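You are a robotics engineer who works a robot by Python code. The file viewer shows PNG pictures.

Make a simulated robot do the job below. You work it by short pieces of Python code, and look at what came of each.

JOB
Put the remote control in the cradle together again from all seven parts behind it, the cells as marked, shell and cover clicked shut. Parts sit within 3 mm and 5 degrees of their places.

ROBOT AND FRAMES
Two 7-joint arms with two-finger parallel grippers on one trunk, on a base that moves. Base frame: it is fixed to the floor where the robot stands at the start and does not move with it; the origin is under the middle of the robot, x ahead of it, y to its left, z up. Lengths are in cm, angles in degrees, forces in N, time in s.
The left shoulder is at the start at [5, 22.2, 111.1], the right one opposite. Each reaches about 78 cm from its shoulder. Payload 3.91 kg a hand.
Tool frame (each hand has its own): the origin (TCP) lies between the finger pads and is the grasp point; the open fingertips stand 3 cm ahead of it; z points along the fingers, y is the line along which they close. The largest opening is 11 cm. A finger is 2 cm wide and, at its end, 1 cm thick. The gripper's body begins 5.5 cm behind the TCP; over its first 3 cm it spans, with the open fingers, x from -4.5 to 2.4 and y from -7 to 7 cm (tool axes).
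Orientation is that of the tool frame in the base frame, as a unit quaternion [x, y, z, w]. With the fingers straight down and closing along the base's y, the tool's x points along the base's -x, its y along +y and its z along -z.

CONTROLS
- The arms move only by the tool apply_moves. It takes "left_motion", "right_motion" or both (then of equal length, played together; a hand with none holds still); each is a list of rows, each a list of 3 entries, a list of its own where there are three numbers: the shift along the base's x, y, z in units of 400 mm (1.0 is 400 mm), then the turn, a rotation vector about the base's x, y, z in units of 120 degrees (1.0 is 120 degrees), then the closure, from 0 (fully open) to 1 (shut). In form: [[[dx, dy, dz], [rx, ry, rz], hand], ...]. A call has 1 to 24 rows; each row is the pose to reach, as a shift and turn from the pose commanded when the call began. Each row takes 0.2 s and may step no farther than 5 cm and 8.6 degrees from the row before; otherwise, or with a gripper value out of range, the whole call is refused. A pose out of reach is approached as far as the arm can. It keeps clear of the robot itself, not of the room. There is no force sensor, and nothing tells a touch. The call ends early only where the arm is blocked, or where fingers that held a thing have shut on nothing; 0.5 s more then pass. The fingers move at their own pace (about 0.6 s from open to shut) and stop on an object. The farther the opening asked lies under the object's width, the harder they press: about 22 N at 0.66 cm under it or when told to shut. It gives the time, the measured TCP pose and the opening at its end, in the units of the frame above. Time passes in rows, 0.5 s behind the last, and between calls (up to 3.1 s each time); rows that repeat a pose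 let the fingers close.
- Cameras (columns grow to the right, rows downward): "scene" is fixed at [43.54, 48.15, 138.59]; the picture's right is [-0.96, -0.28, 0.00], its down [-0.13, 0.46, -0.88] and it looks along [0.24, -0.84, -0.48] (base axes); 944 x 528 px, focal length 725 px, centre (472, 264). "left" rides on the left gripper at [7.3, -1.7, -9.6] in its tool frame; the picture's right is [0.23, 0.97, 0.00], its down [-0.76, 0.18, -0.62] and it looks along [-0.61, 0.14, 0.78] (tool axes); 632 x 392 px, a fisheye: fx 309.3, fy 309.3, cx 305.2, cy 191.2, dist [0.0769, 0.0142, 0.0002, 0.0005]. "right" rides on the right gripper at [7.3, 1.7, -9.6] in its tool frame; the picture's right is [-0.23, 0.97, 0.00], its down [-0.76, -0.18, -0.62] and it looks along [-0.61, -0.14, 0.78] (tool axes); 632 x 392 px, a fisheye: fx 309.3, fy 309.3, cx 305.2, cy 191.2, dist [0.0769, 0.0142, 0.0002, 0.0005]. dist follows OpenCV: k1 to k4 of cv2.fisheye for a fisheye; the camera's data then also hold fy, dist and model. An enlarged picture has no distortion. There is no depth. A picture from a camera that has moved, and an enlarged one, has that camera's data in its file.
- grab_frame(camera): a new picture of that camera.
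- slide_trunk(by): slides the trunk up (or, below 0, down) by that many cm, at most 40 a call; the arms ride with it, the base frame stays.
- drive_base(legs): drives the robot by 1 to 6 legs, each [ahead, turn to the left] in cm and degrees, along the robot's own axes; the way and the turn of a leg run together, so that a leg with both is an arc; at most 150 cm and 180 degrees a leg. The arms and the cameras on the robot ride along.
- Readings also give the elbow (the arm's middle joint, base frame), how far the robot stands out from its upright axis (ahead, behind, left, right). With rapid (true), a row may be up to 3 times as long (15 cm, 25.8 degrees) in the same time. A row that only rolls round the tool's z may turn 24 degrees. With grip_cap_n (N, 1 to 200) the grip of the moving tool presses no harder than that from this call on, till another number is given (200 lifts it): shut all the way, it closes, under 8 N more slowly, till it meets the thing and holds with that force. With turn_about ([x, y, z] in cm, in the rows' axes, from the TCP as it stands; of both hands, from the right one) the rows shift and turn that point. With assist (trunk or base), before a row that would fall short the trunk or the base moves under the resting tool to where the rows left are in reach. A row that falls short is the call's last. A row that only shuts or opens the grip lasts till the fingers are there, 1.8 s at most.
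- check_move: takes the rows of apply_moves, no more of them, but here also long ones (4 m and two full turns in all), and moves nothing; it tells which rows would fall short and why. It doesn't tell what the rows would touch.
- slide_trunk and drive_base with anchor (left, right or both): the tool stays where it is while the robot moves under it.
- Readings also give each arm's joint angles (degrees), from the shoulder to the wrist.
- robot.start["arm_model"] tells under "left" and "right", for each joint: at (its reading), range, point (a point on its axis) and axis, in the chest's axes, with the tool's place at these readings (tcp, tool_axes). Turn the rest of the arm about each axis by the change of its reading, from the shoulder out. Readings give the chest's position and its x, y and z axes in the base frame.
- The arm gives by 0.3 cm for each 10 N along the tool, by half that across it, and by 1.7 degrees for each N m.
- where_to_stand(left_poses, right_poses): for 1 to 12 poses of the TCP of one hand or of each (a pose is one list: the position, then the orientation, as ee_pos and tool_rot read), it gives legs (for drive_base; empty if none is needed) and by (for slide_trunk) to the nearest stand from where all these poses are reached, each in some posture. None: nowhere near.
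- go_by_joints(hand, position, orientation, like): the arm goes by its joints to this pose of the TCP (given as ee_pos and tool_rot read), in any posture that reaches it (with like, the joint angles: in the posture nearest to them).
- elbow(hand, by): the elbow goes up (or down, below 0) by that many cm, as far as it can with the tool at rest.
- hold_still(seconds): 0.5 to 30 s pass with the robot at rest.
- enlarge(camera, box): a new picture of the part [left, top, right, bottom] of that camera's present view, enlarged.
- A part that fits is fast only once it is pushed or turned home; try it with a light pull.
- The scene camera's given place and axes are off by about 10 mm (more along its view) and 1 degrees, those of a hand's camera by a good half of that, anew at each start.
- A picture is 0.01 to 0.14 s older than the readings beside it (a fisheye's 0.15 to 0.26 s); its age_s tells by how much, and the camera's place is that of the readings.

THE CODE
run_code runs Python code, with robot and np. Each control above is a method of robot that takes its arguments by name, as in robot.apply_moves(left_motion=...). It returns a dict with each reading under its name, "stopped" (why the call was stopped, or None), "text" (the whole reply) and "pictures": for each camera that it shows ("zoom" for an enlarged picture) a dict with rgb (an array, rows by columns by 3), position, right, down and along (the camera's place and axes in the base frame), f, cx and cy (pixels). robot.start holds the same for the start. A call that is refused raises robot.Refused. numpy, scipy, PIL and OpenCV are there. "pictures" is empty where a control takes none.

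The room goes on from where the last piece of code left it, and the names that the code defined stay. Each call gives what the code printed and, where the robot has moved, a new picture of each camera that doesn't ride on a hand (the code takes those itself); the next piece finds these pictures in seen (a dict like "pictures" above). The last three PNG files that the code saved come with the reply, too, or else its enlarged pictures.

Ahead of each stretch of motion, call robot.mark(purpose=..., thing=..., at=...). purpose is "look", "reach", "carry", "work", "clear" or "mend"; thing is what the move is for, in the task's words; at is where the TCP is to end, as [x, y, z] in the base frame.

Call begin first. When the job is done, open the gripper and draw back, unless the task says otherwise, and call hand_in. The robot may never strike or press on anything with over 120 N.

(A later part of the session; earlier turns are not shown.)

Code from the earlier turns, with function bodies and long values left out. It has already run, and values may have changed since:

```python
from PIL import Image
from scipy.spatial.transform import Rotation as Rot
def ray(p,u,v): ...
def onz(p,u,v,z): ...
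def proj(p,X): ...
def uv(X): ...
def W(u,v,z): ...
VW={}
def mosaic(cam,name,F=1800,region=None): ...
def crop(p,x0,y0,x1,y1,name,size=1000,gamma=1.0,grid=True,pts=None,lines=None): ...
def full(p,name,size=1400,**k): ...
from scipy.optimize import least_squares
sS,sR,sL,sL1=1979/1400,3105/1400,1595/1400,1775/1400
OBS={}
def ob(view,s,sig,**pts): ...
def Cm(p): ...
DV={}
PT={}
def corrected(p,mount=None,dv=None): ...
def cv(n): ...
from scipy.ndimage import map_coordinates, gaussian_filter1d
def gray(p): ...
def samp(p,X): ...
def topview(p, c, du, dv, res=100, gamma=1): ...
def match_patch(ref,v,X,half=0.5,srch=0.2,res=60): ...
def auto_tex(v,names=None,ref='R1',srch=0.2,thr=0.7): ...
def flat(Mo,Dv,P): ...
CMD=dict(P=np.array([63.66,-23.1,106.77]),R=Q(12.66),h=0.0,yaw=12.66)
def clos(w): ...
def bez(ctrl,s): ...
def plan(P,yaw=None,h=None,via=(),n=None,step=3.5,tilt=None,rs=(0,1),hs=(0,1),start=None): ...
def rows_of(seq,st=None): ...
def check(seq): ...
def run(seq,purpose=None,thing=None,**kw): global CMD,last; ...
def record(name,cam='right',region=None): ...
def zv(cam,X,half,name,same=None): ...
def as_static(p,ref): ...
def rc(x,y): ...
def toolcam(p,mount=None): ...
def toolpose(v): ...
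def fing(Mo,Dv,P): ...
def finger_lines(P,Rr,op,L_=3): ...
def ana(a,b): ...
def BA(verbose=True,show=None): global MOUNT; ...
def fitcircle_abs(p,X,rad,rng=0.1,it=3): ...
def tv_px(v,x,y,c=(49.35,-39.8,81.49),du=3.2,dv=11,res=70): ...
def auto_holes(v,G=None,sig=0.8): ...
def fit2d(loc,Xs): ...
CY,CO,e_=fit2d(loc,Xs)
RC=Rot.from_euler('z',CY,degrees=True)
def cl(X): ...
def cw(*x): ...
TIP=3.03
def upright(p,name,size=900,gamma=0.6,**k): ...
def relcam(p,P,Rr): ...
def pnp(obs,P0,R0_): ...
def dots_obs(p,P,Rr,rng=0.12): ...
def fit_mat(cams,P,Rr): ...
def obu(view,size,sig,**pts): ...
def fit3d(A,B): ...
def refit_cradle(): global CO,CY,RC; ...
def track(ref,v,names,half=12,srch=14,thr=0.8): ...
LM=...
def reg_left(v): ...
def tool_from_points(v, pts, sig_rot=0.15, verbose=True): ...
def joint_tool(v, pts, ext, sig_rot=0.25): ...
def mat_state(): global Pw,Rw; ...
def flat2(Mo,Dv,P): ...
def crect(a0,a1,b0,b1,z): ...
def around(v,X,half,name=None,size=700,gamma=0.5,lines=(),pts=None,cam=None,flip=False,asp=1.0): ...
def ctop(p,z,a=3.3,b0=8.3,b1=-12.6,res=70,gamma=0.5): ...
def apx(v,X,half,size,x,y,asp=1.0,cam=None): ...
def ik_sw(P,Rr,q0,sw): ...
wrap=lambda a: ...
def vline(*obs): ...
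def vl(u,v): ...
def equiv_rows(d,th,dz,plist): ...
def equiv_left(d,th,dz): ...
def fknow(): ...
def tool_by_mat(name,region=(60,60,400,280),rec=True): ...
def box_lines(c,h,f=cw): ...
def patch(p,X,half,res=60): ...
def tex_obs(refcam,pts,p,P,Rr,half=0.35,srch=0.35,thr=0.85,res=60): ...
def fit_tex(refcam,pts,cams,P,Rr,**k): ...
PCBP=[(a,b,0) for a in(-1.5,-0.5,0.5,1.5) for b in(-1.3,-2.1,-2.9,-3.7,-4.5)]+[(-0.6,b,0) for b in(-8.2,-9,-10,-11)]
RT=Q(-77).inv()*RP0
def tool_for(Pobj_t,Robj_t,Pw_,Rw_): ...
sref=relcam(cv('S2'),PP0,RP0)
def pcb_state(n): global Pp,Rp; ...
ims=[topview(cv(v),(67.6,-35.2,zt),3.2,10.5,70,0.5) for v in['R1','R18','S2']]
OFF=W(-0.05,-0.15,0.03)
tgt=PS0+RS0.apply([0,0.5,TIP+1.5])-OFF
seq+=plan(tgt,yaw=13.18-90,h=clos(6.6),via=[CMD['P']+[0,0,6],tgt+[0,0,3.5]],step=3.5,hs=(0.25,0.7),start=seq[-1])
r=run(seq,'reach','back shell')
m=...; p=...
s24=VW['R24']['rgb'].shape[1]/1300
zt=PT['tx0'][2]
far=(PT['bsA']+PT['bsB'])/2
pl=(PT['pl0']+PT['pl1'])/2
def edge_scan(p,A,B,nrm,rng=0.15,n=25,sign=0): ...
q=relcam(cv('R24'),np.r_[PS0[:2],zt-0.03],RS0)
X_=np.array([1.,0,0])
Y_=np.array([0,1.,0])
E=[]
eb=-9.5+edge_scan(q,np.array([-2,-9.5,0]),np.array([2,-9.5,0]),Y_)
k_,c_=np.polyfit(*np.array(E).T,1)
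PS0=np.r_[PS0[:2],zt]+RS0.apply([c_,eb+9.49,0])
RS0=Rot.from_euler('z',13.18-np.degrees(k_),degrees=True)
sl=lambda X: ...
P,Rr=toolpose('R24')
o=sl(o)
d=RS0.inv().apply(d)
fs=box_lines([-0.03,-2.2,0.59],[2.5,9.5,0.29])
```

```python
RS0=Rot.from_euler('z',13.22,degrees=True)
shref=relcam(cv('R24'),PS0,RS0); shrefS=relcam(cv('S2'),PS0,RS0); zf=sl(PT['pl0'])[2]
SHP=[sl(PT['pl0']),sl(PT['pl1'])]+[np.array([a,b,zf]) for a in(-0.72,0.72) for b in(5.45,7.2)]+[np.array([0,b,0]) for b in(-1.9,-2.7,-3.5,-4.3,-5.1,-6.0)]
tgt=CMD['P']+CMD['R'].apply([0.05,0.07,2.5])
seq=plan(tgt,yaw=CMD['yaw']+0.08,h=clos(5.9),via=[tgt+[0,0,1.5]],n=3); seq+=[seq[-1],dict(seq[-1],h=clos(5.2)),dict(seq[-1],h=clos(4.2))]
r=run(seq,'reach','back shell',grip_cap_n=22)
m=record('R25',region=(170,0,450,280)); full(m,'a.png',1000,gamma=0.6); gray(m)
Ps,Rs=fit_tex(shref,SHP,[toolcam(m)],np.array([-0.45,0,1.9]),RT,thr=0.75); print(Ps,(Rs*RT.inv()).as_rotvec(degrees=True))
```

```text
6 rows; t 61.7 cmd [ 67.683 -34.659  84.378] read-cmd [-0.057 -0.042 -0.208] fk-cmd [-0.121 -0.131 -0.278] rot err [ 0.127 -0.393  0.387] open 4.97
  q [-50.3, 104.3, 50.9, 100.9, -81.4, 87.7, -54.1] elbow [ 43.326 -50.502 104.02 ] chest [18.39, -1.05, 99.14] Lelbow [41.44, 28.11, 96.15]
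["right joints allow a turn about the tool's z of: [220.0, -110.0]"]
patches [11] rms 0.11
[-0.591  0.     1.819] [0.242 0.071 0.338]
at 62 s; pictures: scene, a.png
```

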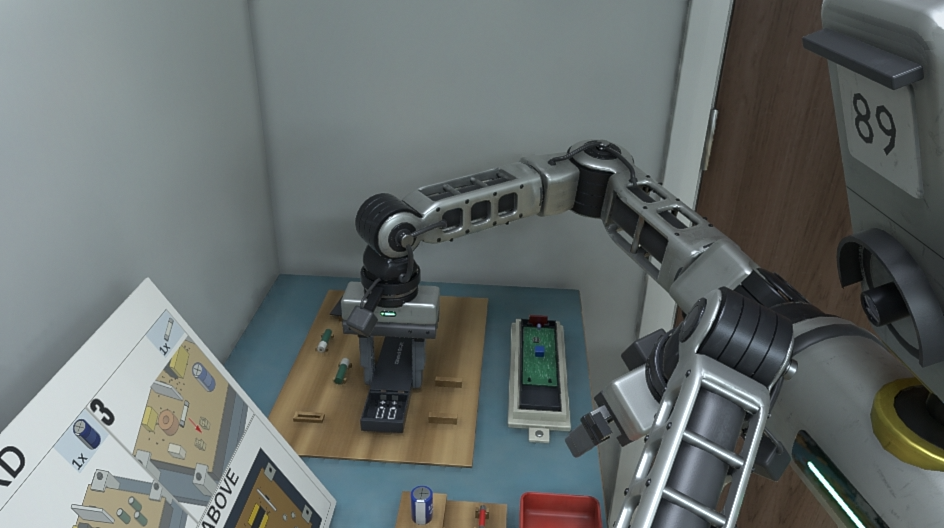

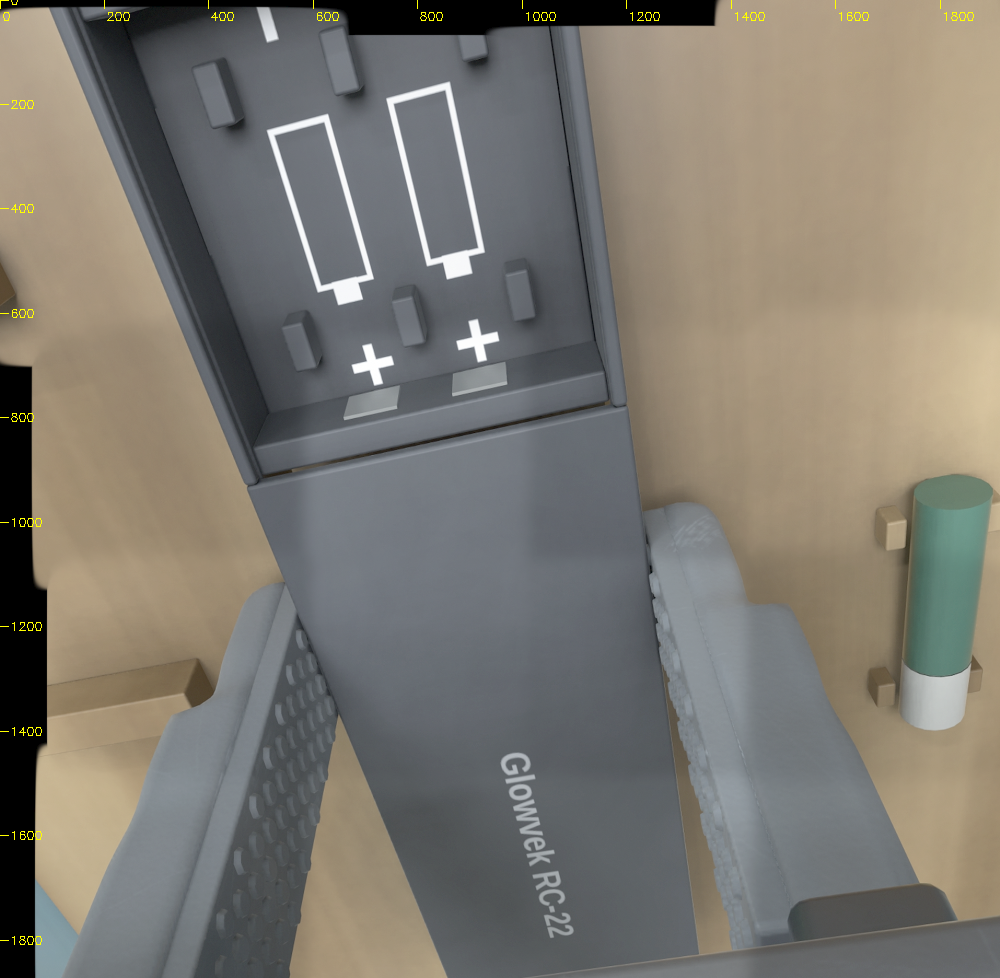

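```python
FS=np.array([-0.02,-2.2])
Pt_,yw=tool_for(Ps,Rs,cw(FS[0],FS[1],3.75),RC); yw=CY-90; OFF=W(0.03,-0.12,0.0)
tgt=Pt_-OFF
seq=[dict(CMD,P=CMD['P']+[0,0,0.5])]
seq+=plan(tgt,yaw=yw,via=[CMD['P']+[0,0,6],tgt+[0,0,3]],step=2.6,start=seq[-1])
r=run(seq,'carry','back shell')
def shell_pics(n):
    m=record('R'+n,region=(130,0,450,280)); full(m,'a.png',1100,gamma=0.6); gray(m)
    p=zv('left',cw(0,-1,1.5),68,'L'+n); upright(p,'b.png',1100); gray(p)
    p=zv('scene',cw(0,-1,1.5),66,'S'+n,'S2'); gray(p); crop(p,300,0,650,528,'c.png',1300,gamma=0.6)
if r:
    last=robot.hold_still(seconds=0.5); shell_pics('26')
    Ps,Rs=fit_tex(shref,SHP,[toolcam(VW['R26'])],Ps,Rs,thr=0.75); print(Ps,(Rs*RT.inv()).as_rotvec(degrees=True))
```

```text
12 rows; t 64.5 cmd [ 49.2   -39.282  87.064] read-cmd [ 0.021 -0.291  0.026] fk-cmd [ 0.183 -0.291 -0.145] rot err [ 0.018 -0.161  0.111] open 4.92
  q [-58.2, 66.8, 83.2, 134.6, -82.6, 114.5, -51.8] elbow [ 27.585 -54.433  93.45 ] chest [18.38, -1.05, 99.12] Lelbow [41.44, 28.11, 96.15]
["right joints allow a turn about the tool's z of: [220.0, -120.0]"]
patches [11] rms 0.19
[-0.587 -0.007  1.816] [0.192 0.048 0.305]
at 65 s; pictures: scene, a.png, b.png, c.png
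```

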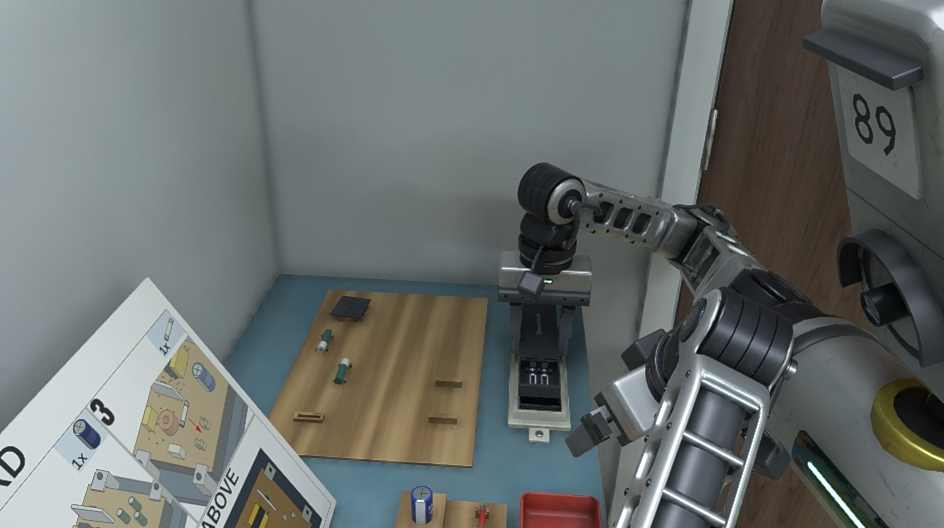

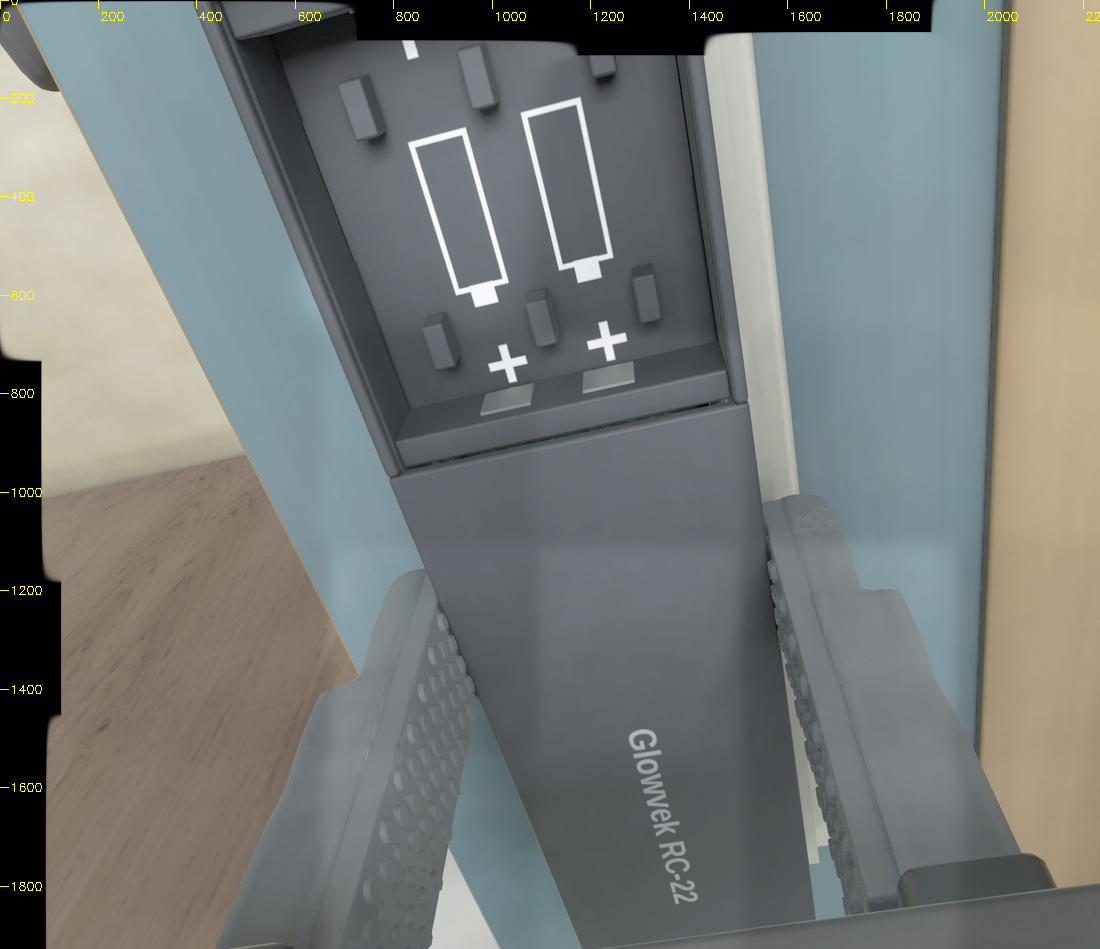

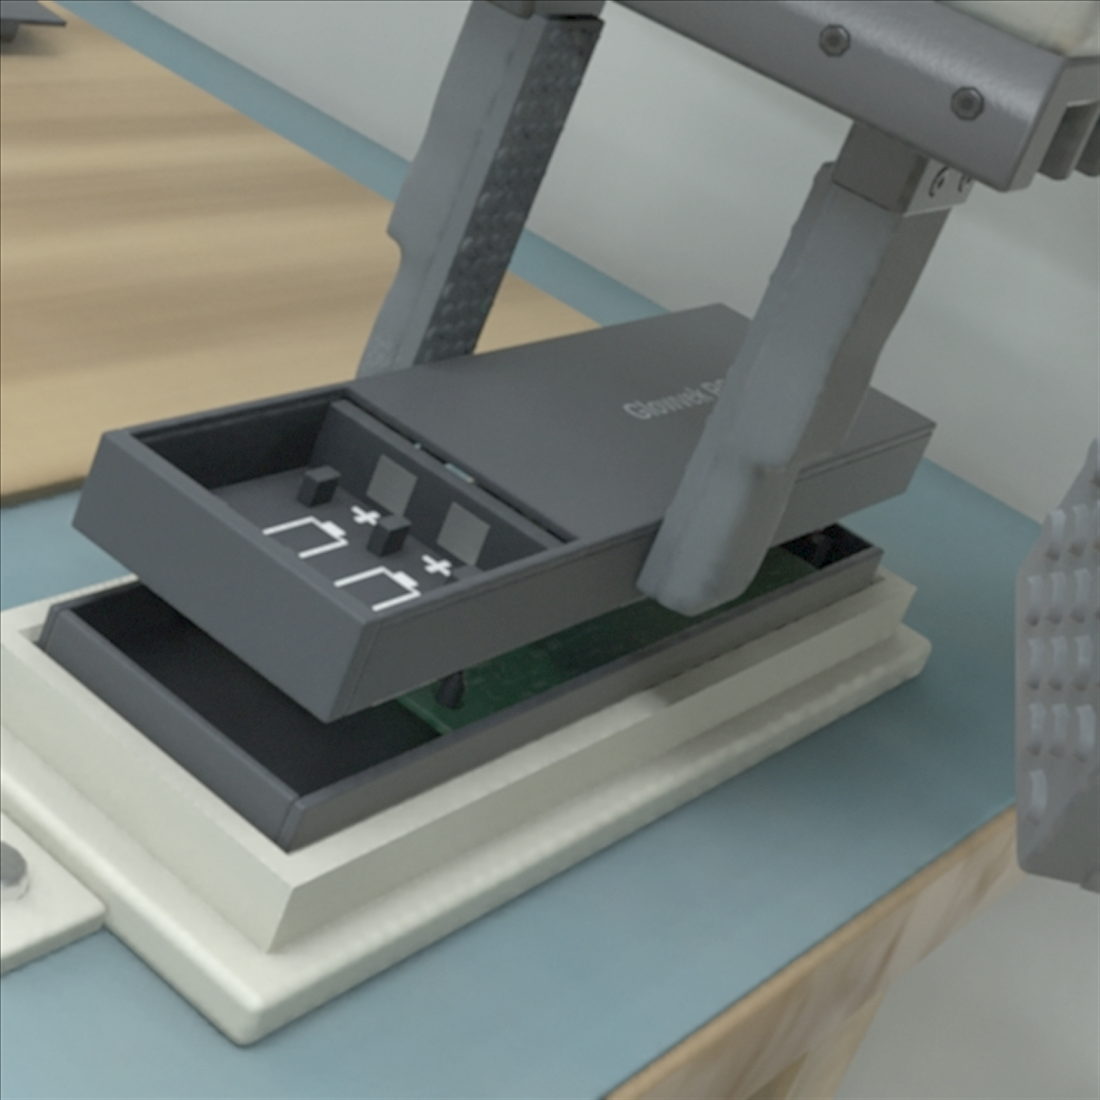

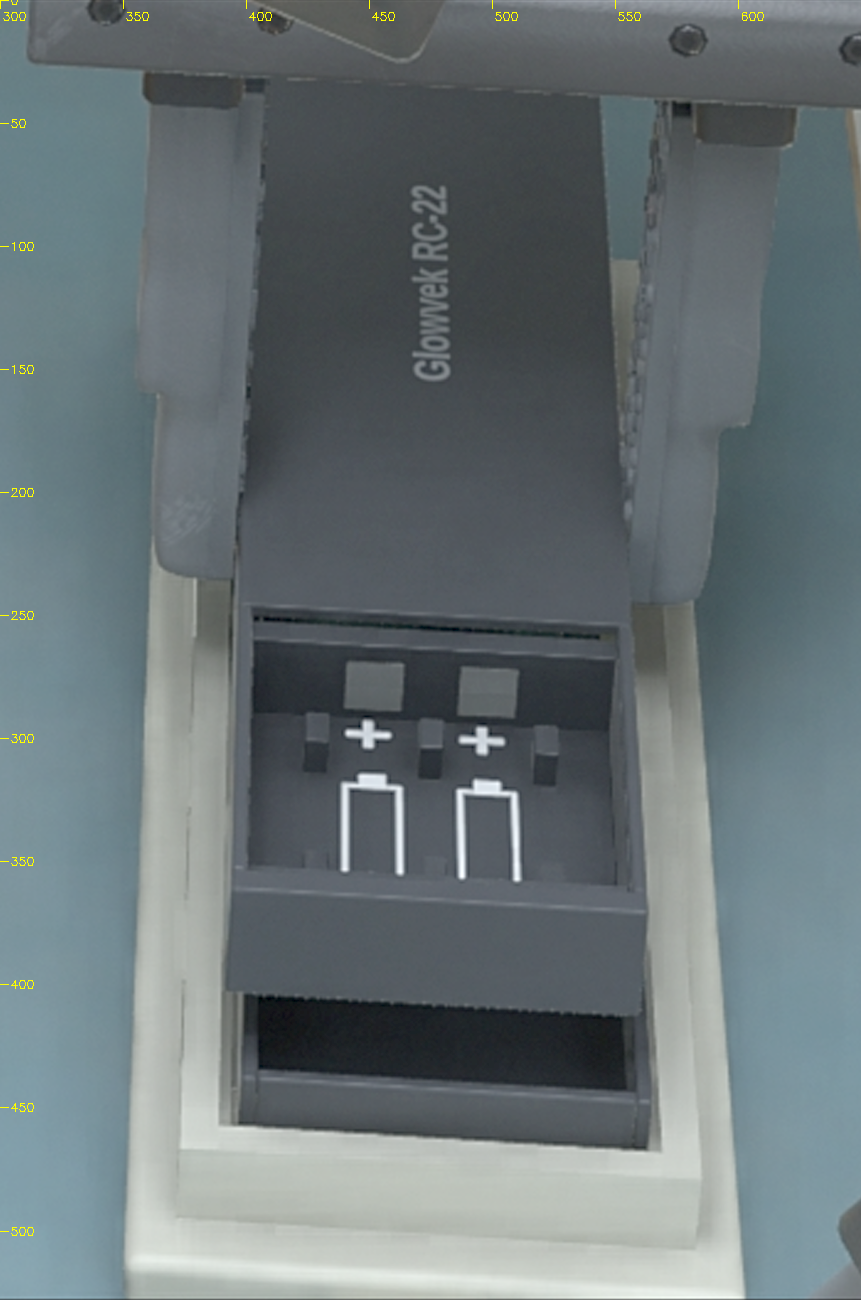

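```python
def left_cam(n):
    v='LW'+n; m=mosaic('left',v,region=(190,60,440,200))
    px={k:np.array(a[:2])*sL for k,a in LM.items()}; got=track('L2',v,px,half=18,srch=24,thr=0.85)
    X=np.array([onz(cv('L2'),*px[k],LM[k][2]) for k in got]); o=np.array(list(got.values()))
    base=dict(m,**{k:VW['L14'][k] for k in('position','right','down','along')})
    def f(d): return np.r_[(proj(corrected(base,dv=DV['L14']+d),X)-o).ravel()/0.6,d/[.05,.05,.05,.15,.15,.15]]
    s=least_squares(f,np.zeros(6),loss='soft_l1'); print(v,len(got),'marks; shift',s.x,'res',(np.abs(s.fun[:-6]).reshape(-1,2).max(1)*0.6).round(1))
    c=corrected(base,dv=DV['L14']+s.x); LC[n]={k:c[k] for k in('position','right','down','along')}
    return dict(VW['L'+n],**LC[n]) if 'L'+n in VW else c
LC={}
def edge_fit(items,P0,R0_,free,rng=(7,4,3),prior=None):
    # items: (camera, list of object-frame segments); free: indices of [x,y,z,rx,ry,rz] in the object's axes
    x=np.zeros(6)
    def pose(x): return P0+R0_.apply(x[:3]),R0_*Rot.from_rotvec(x[3:],degrees=True)
    for rg_ in rng:
        P,Rr=pose(x); ms=[]
        for p,segs in items:
            for A,B in segs:
                A,B=np.array(A,float),np.array(B,float); a,b=proj(p,P+Rr.apply([A,B])); d=(b-a)/np.linalg.norm(b-a); nrm=np.array([-d[1],d[0]]); ds=np.arange(-rg_-2,rg_+2.01,0.2)
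                G=a+np.linspace(0,1,20)[:,None,None]*(b-a)+ds[None,:,None]*nrm
                I=np.stack([map_coordinates(p['rgb'][...,c].astype(np.float32),[G[...,1],G[...,0]],order=1).mean(0) for c in range(3)])
                g=np.linalg.norm(gaussian_filter1d(I,3,order=1,axis=1,mode='nearest'),axis=0)[10:-10]
                ms.append((p,(A+B)/2,nrm,(a+b)/2@nrm+ds[10:-10][g.argmax()]))
        def f(y):
            xx=x.copy(); xx[free]=y; P,Rr=pose(xx); return np.r_[[proj(p,P+Rr.apply(M_))[0]@n_-c for p,M_,n_,c in ms],y/0.5]
        s=least_squares(f,x[free],loss='cauchy',f_scale=0.7); x[free]=s.x
    print('edge res',s.fun[:len(ms)].round(1)); return pose(x)
def shell_state(n,Pg=None):
    lc=left_cam(n); sc=cv('S'+n)
    P=fknow()+W(0.03,0.1,0.05) ;Rr=CMD['R']
    Pb,Rb=(P+Rr.apply(Ps),Rr*Rs) if Pg is None else Pg
    Pb,Rb=fit_tex(shref,SHP[:2]+[SHP[2],SHP[4]]+SHP[6:],[sc,lc],Pb,Rb,thr=0.72)
    print('tex: near',cl(Pb+Rb.apply([0,9.5,0])),'far',cl(Pb+Rb.apply([0,-9.5,0])),(RC.inv()*Rb).as_rotvec(degrees=True))
    w,l,h=2.49,9.49,-1.49
    Ls=[((-w,b,h),(-w,b-1.2,h)) for b in(9,7.4,5.8,4.2,-4,-5.5)]+[((-w,-8,h),(-w,-9.2,h))]+[((a,l,h),(a-0.9,l,h)) for a in(2.3,0,-1.3)]+[((w,l,-0.2),(w,l,-1.3)),((-w,-l,-0.3),(-w,-l,-1.3))]+[((w,b,-0.01),(w,b-1.5,-0.01)) for b in(9,6,-7.5)]+[((2.3,-l,-0.01),(1.8,-l,-0.01)),((-1.4,-l,-0.01),(-2.3,-l,-0.01))]
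    Ss=[((s_*w,l,-0.2),(s_*w,l,-0.8)) for s_ in(1,-1)]+[((-w,b,-0.02),(-w,b-1.5,-0.02)) for b in(9,7,-4,-6)]
    Pb,Rb=edge_fit([(lc,Ls),(sc,Ss)],Pb,Rb,[0,1,2,3,4,5],rng=(4,3))
    print('edge: near',cl(Pb+Rb.apply([0,9.5,0])),'far',cl(Pb+Rb.apply([0,-9.5,0])),(RC.inv()*Rb).as_rotvec(degrees=True))
    ln=box_lines([0,0,-0.75],[2.5,9.5,0.75],lambda x:Pb+Rb.apply(x))+box_lines([FS[0],FS[1],0.59],[2.5,9.5,0.29])[:1]
    upright(lc,'b.png',1300,lines=[proj(lc,l_) for l_ in ln]); crop(sc,300,0,650,528,'c.png',1300,gamma=0.6,lines=[proj(sc,l_) for l_ in ln])
    return Pb,Rb
Pb,Rb=shell_state('26')
```

```text
LW26 9 marks; shift [-0.055 -0.018 -0.006  0.032 -0.034  0.057] res [0.2 0.1 0.1 0.1 0.2 0.3 0.3 0.2 0.1]
patches [10, 7] rms 0.11
tex: near [0.223 7.123 3.64 ] far [  0.171 -11.877   3.634] [ 0.018  0.189 -0.156]
edge res [-0.  -0.1  0.1 -0.1 -0.9 -1.9 -0.1 -0.  -0.3  0.   0.3 -1.   2.3  1.8  0.2 -0.   0.6 -0.7 -0.  -0.2 -0.2 -0.   0.2]
edge: near [0.2   7.072 3.513] far [  0.183 -11.928   3.579] [-0.198 -0.21  -0.052]
at 65 s; pictures: b.png, c.png
```

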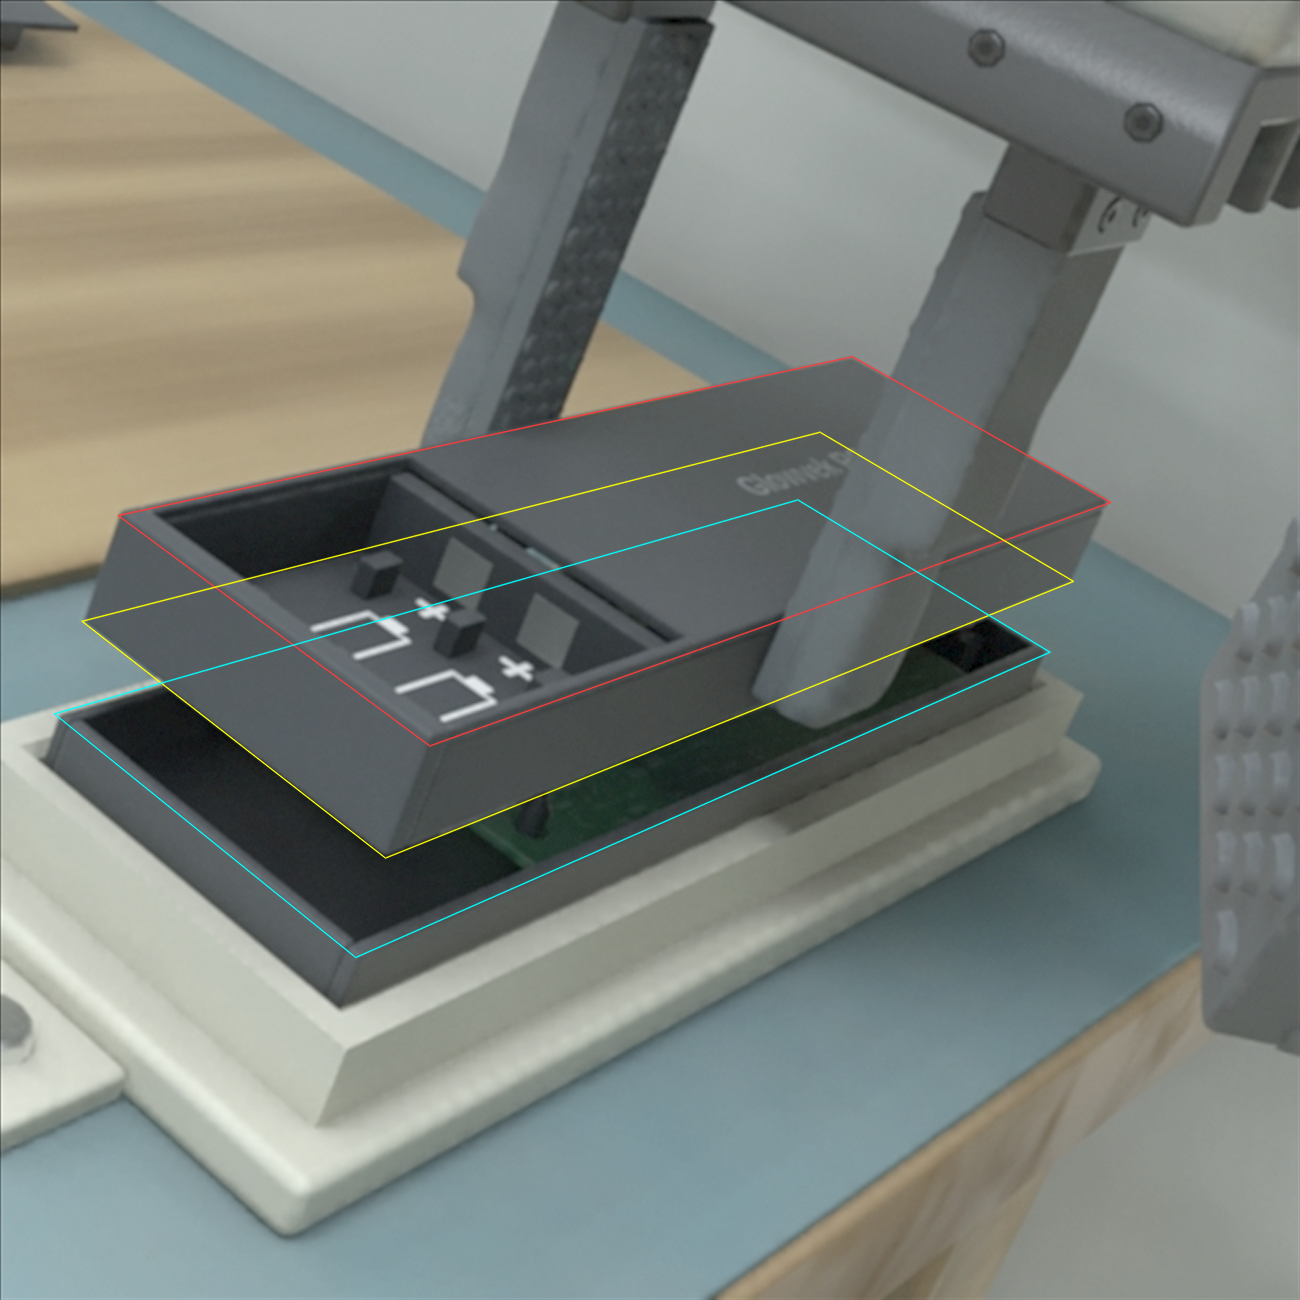

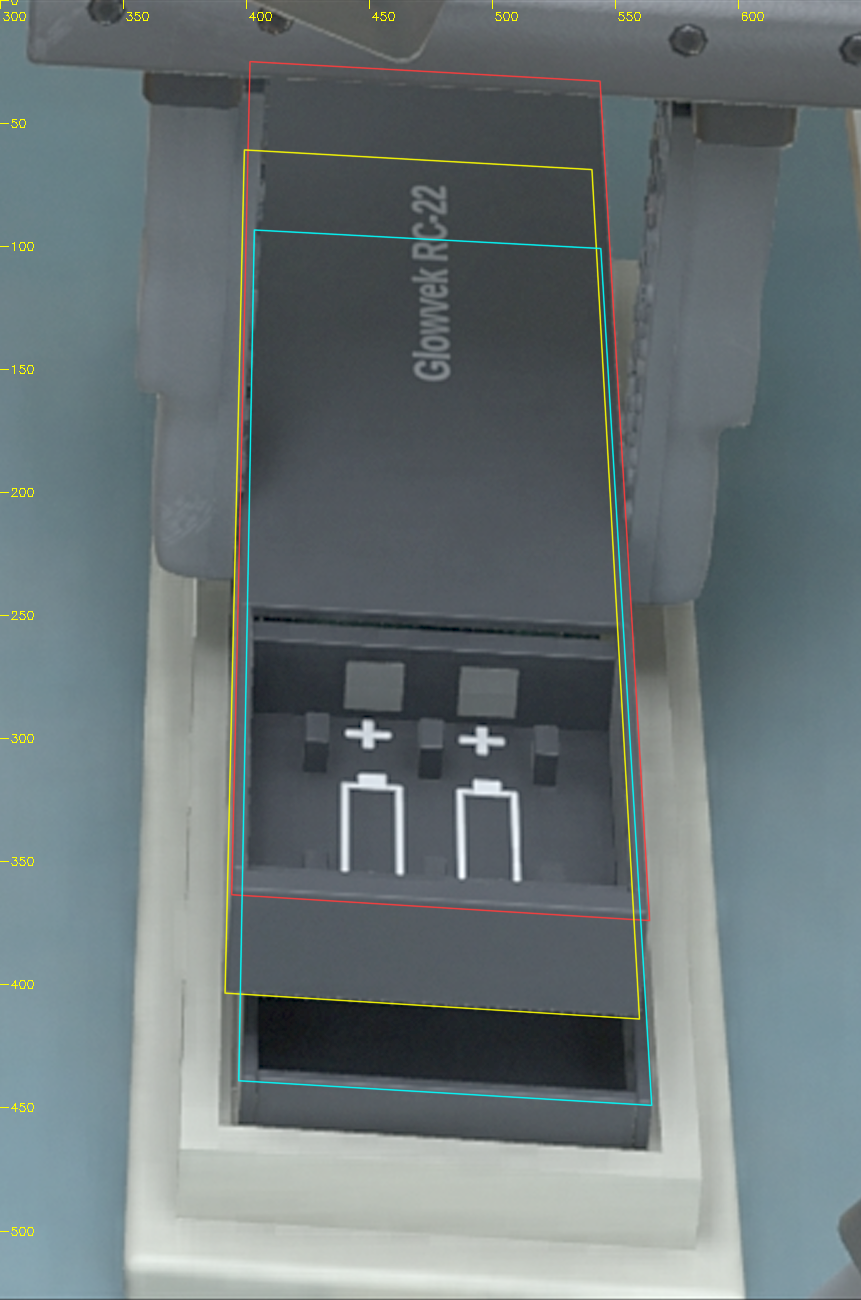

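```python
lc=dict(VW['L26'],**LC['26']); w,l=2.485,9.485
Ls=[((w,l,0.4),(w,l,0.78)),((-w,-l,0.45),(-w,-l,0.8))]
Ss=[((s_*2.5,9.4,0.4),(s_*2.5,9.4,0.8)) for s_ in(1,-1)]+[((s_*2.5,b,0.8),(s_*2.5,b-0.6,0.8)) for s_ in(1,-1) for b in(-8.8,)]+[((-2.5,b,0.85),(-2.5,b-2,0.85)) for b in(8,4,0,-4)]
Pf,Rf=edge_fit([(lc,Ls),(cv('S24'),Ss)],cw(FS[0],FS[1],0),RC,[0,1,5],rng=(3,2)); print(cl(Pf),(RC.inv()*Rf).as_rotvec(degrees=True))
print('mosaic vs zoom',track('S24','S26',dict(s=proj(cv('S24'),PT['scn'])[0]),half=14,srch=5),proj(cv('S26'),PT['scn']))
def shell_state(n,Pg=None):
    lc=left_cam(n) if n not in LC else dict(VW['L'+n],**LC[n]); sc=cv('S'+n)
    P=fknow()+W(0.03,0.05,0.05) ;Rr=CMD['R']
    Pb,Rb=(P+Rr.apply(Ps),Rr*Rs) if Pg is None else Pg
    Pb,Rb=fit_tex(shref,SHP[:2]+[SHP[2],SHP[4]]+SHP[6:],[sc,lc],Pb,Rb,thr=0.72); Pt_,Rt_=Pb,Rb
    fl_=lambda X: Rf.inv().apply(X-Pf)
    print('tex: near',fl_(Pb+Rb.apply([0,9.5,0])),'far',fl_(Pb+Rb.apply([0,-9.5,0])),(Rf.inv()*Rb).as_rotvec(degrees=True))
    w,l,h=2.485,9.485,-1.585
    Ls=[((-w,b,h),(-w,b-1.2,h)) for b in(9,7.4,5.8,4.2,-4,-5.5)]+[((-w,-8,h),(-w,-9.2,h))]+[((a,l,h),(a-0.9,l,h)) for a in(2.3,0,-1.3)]+[((w,l,-0.2),(w,l,-1.3)),((-w,-l,-0.3),(-w,-l,-1.3))]+[((w,b,-0.01),(w,b-1.5,-0.01)) for b in(9,6,-7.5)]+[((2.3,-l,-0.01),(1.8,-l,-0.01)),((-1.4,-l,-0.01),(-2.3,-l,-0.01))]
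    Ss=[((s_*2.5,l,-0.2),(s_*2.5,l,-0.8)) for s_ in(1,-1)]+[((-2.5,b,-0.04),(-2.5,b-1.5,-0.04)) for b in(9,7,-4,-6)]
    Pb,Rb=edge_fit([(lc,Ls),(sc,Ss)],Pb,Rb,[0,1,2,3,4,5],rng=(3,2))
    print('edge: near',fl_(Pb+Rb.apply([0,9.5,0])),'far',fl_(Pb+Rb.apply([0,-9.5,0])),(Rf.inv()*Rb).as_rotvec(degrees=True))
    return Pt_,Rt_
Pb,Rb=shell_state('26')
```

```text
edge res [-0.2  1.  -0.4 -0.  -0.7 -0.5  0.1  0.2  0.3  0.4]
[-0.018 -2.241  0.   ] [0.   0.   0.15]
mosaic vs zoom {} [[476.876 552.122]]
patches [10, 7] rms 0.11
tex: near [0.265 9.363 3.64 ] far [ 0.163 -9.636  3.634] [ 0.018  0.189 -0.306]
edge res [-0.4 -0.   0.2  0.2 -0.  -0.8  0.8  0.6 -0.2 -0.   0.  -0.4 -0.  -0.  -0.  -0.  -0.  -0.  -0.   0.   0.  -0.2 -0.2]
edge: near [0.253 9.301 3.598] far [ 0.195 -9.698  3.585] [ 0.037  0.078 -0.176]
at 65 s; pictures: none, as the robot has not moved
```

```python
d=RC.apply([-0.17,0.10,-0.48]); tgt=CMD['P']+d
seq=plan(tgt,yaw=CMD['yaw']+0.2,n=3,via=[tgt+[0,0,0.45]]); seq+=[seq[-1]]
r=run(seq,'carry','back shell')
if r: shell_pics('27'); Pb,Rb=shell_state('27',(Pb+d,Rb))
```

```text
4 rows; t 66.0 cmd [ 49.029 -39.184  86.584] read-cmd [-0.109 -0.22  -0.114] fk-cmd [ 0.002 -0.23  -0.075] rot err [-0.071 -0.09  -0.089] open 4.92
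  q [-58.2, 66.0, 82.6, 135.6, -83.0, 114.2, -51.6] elbow [ 27.457 -54.364  93.38 ] chest [18.39, -1.05, 99.11] Lelbow [41.44, 28.11, 96.15]
["right joints allow a turn about the tool's z of: [220.0, -120.0]"]
LW27 9 marks; shift [-0.046 -0.014 -0.007  0.034 -0.042  0.062] res [0.4 0.3 0.3 0.8 0.3 0.4 0.2 0.7 0.3]
patches [10, 8] rms 0.32
tex: near [-0.107  9.592  3.252] far [-0.191 -9.408  3.215] [ 0.113  0.127 -0.253]
edge res [-0.   0.   0.   0.   0.  -0.2  0.8  0.8 -0.2 -0.2  0.2 -0.2  0.   0.  -0.1 -0.1  0.1 -1.4  0.  -0.  -0.2 -0.2 -0. ]
edge: near [-0.098  9.485  3.2  ] far [-0.156 -9.515  3.17 ] [ 0.089  0.03  -0.175]
at 66 s; pictures: scene, a.png, b.png, c.png
```

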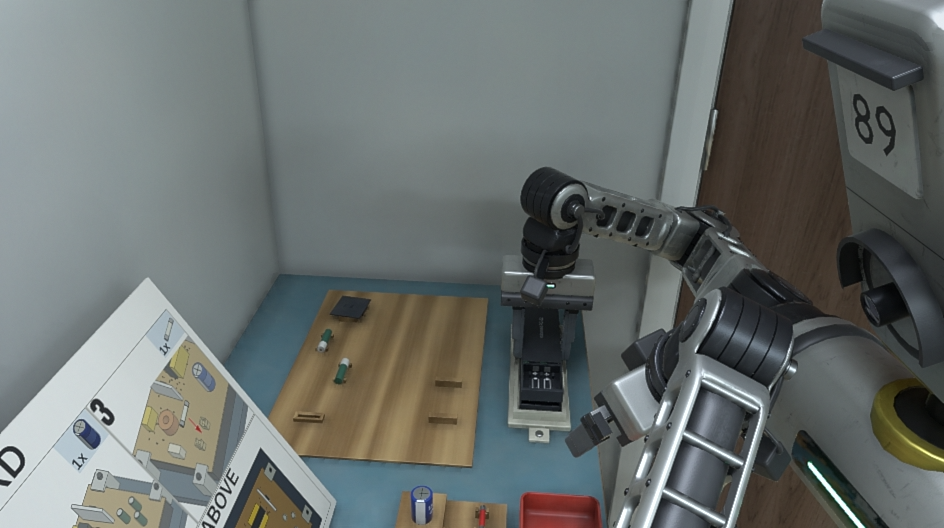

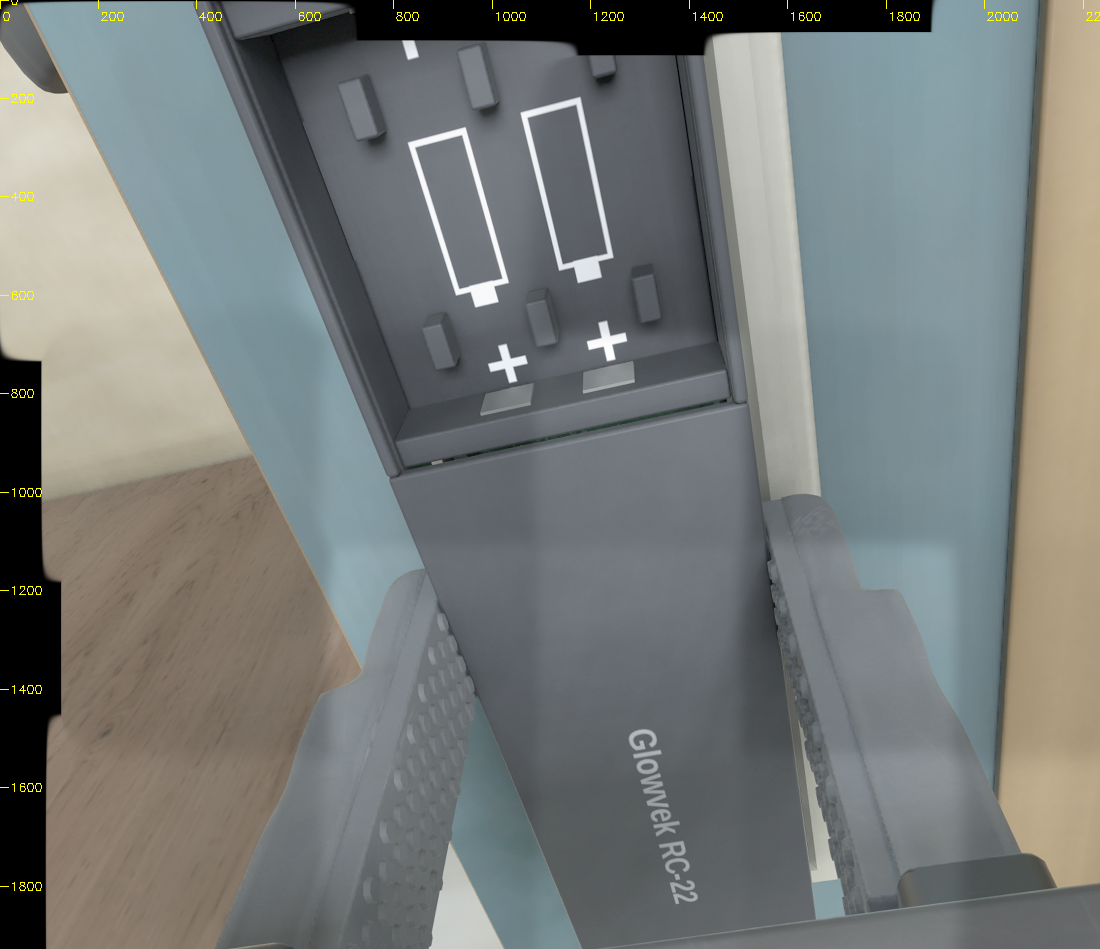

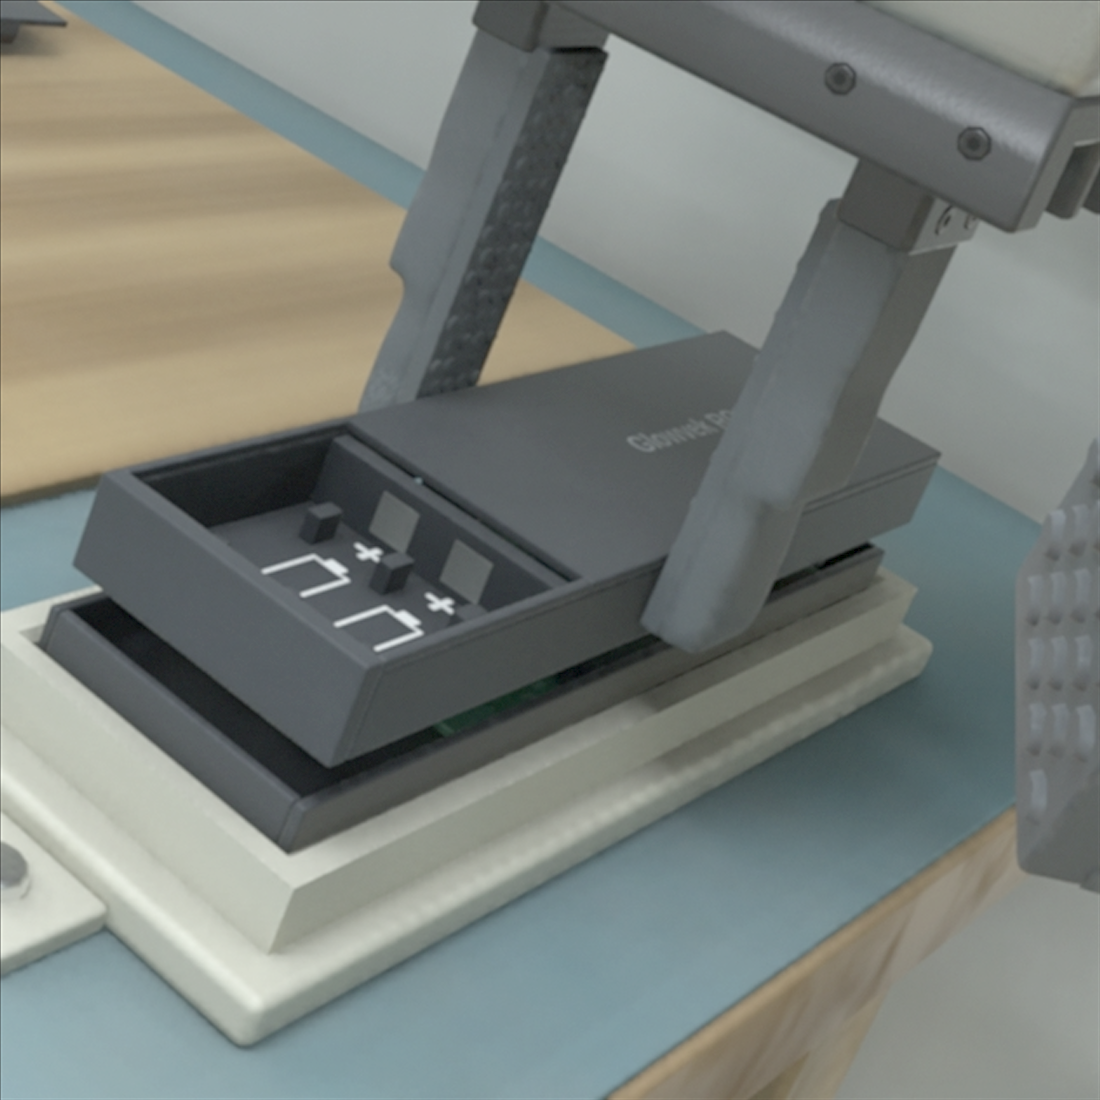

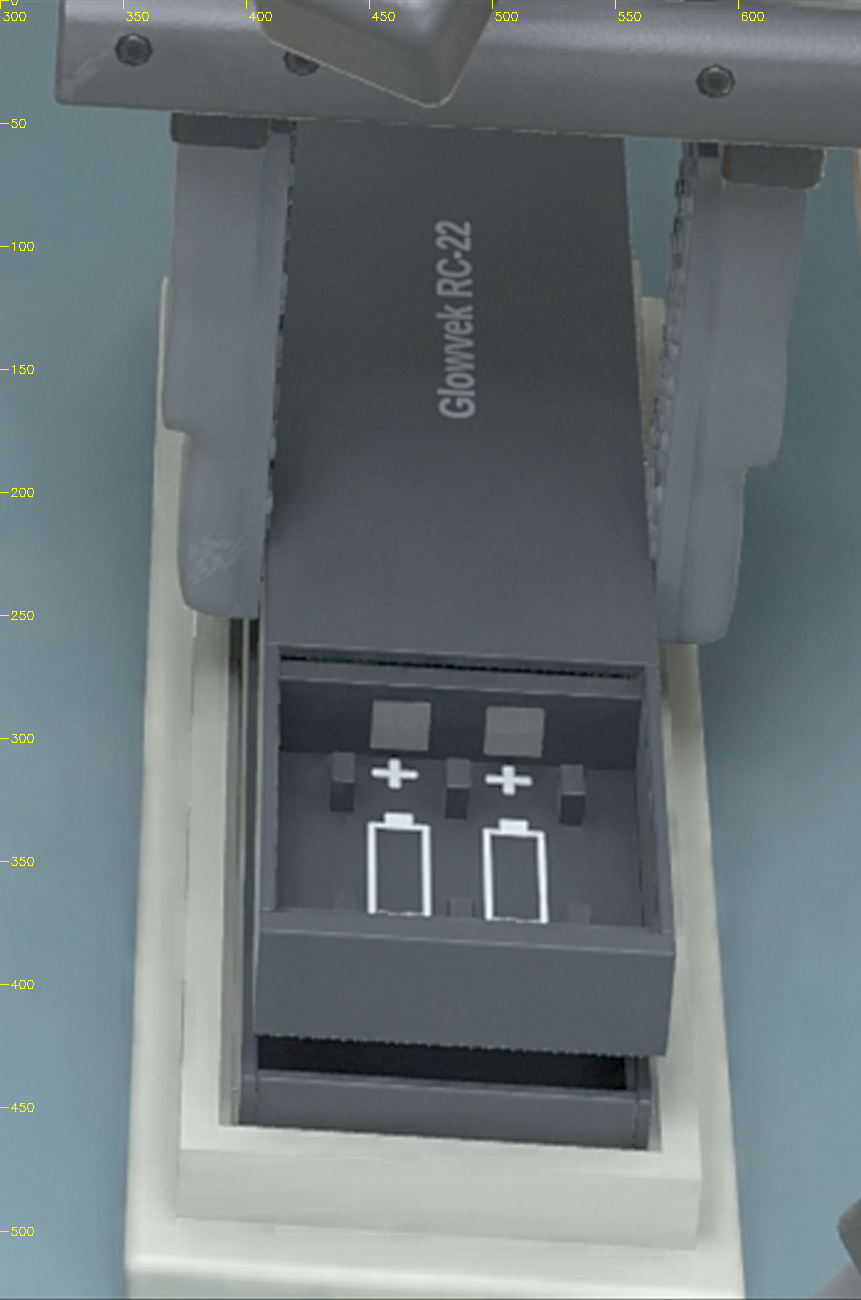

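```python
d=RC.apply([0.14,-0.03,-0.15]); tgt=CMD['P']+d
seq=plan(tgt,yaw=CMD['yaw']+0.18,n=2); seq+=[seq[-1]]
r=run(seq,'carry','back shell')
if r: shell_pics('28'); Pb,Rb=shell_state('28',(Pb+d,Rb))
```

```text
3 rows; t 66.7 cmd [ 49.169 -39.212  86.434] read-cmd [ 0.026 -0.242  0.016] fk-cmd [ 0.028 -0.238 -0.005] rot err [ 0.09  -0.071  0.304] open 4.92
  q [-54.9, 65.9, 79.9, 135.3, -83.7, 115.3, -52.0] elbow [ 28.071 -54.315  92.85 ] chest [18.39, -1.05, 99.1] Lelbow [41.44, 28.11, 96.15]
["right joints allow a turn about the tool's z of: [220.0, -120.0]"]
LW28 9 marks; shift [-0.043 -0.002  0.006  0.045 -0.007  0.03 ] res [0.6 0.1 0.2 0.7 0.2 0.3 0.2 0.3 0.1]
patches [10, 8] rms 0.19
tex: near [-0.003  9.473  3.052] far [ 0.06  -9.527  3.031] [ 0.062 -0.024  0.189]
edge res [ 0.   0.   0.  -0.2 -0.3 -0.3  0.5  0.5 -0.4 -0.2 -0.   0.3  1.9  1.9 -0.3 -0.1  0.5  0.4 -0.   0.  -0.   0.9  1.1]
edge: near [-0.013  9.452  3.037] far [ 0.058 -9.548  2.992] [ 0.137 -0.218  0.215]
at 67 s; pictures: scene, a.png, b.png, c.png
```

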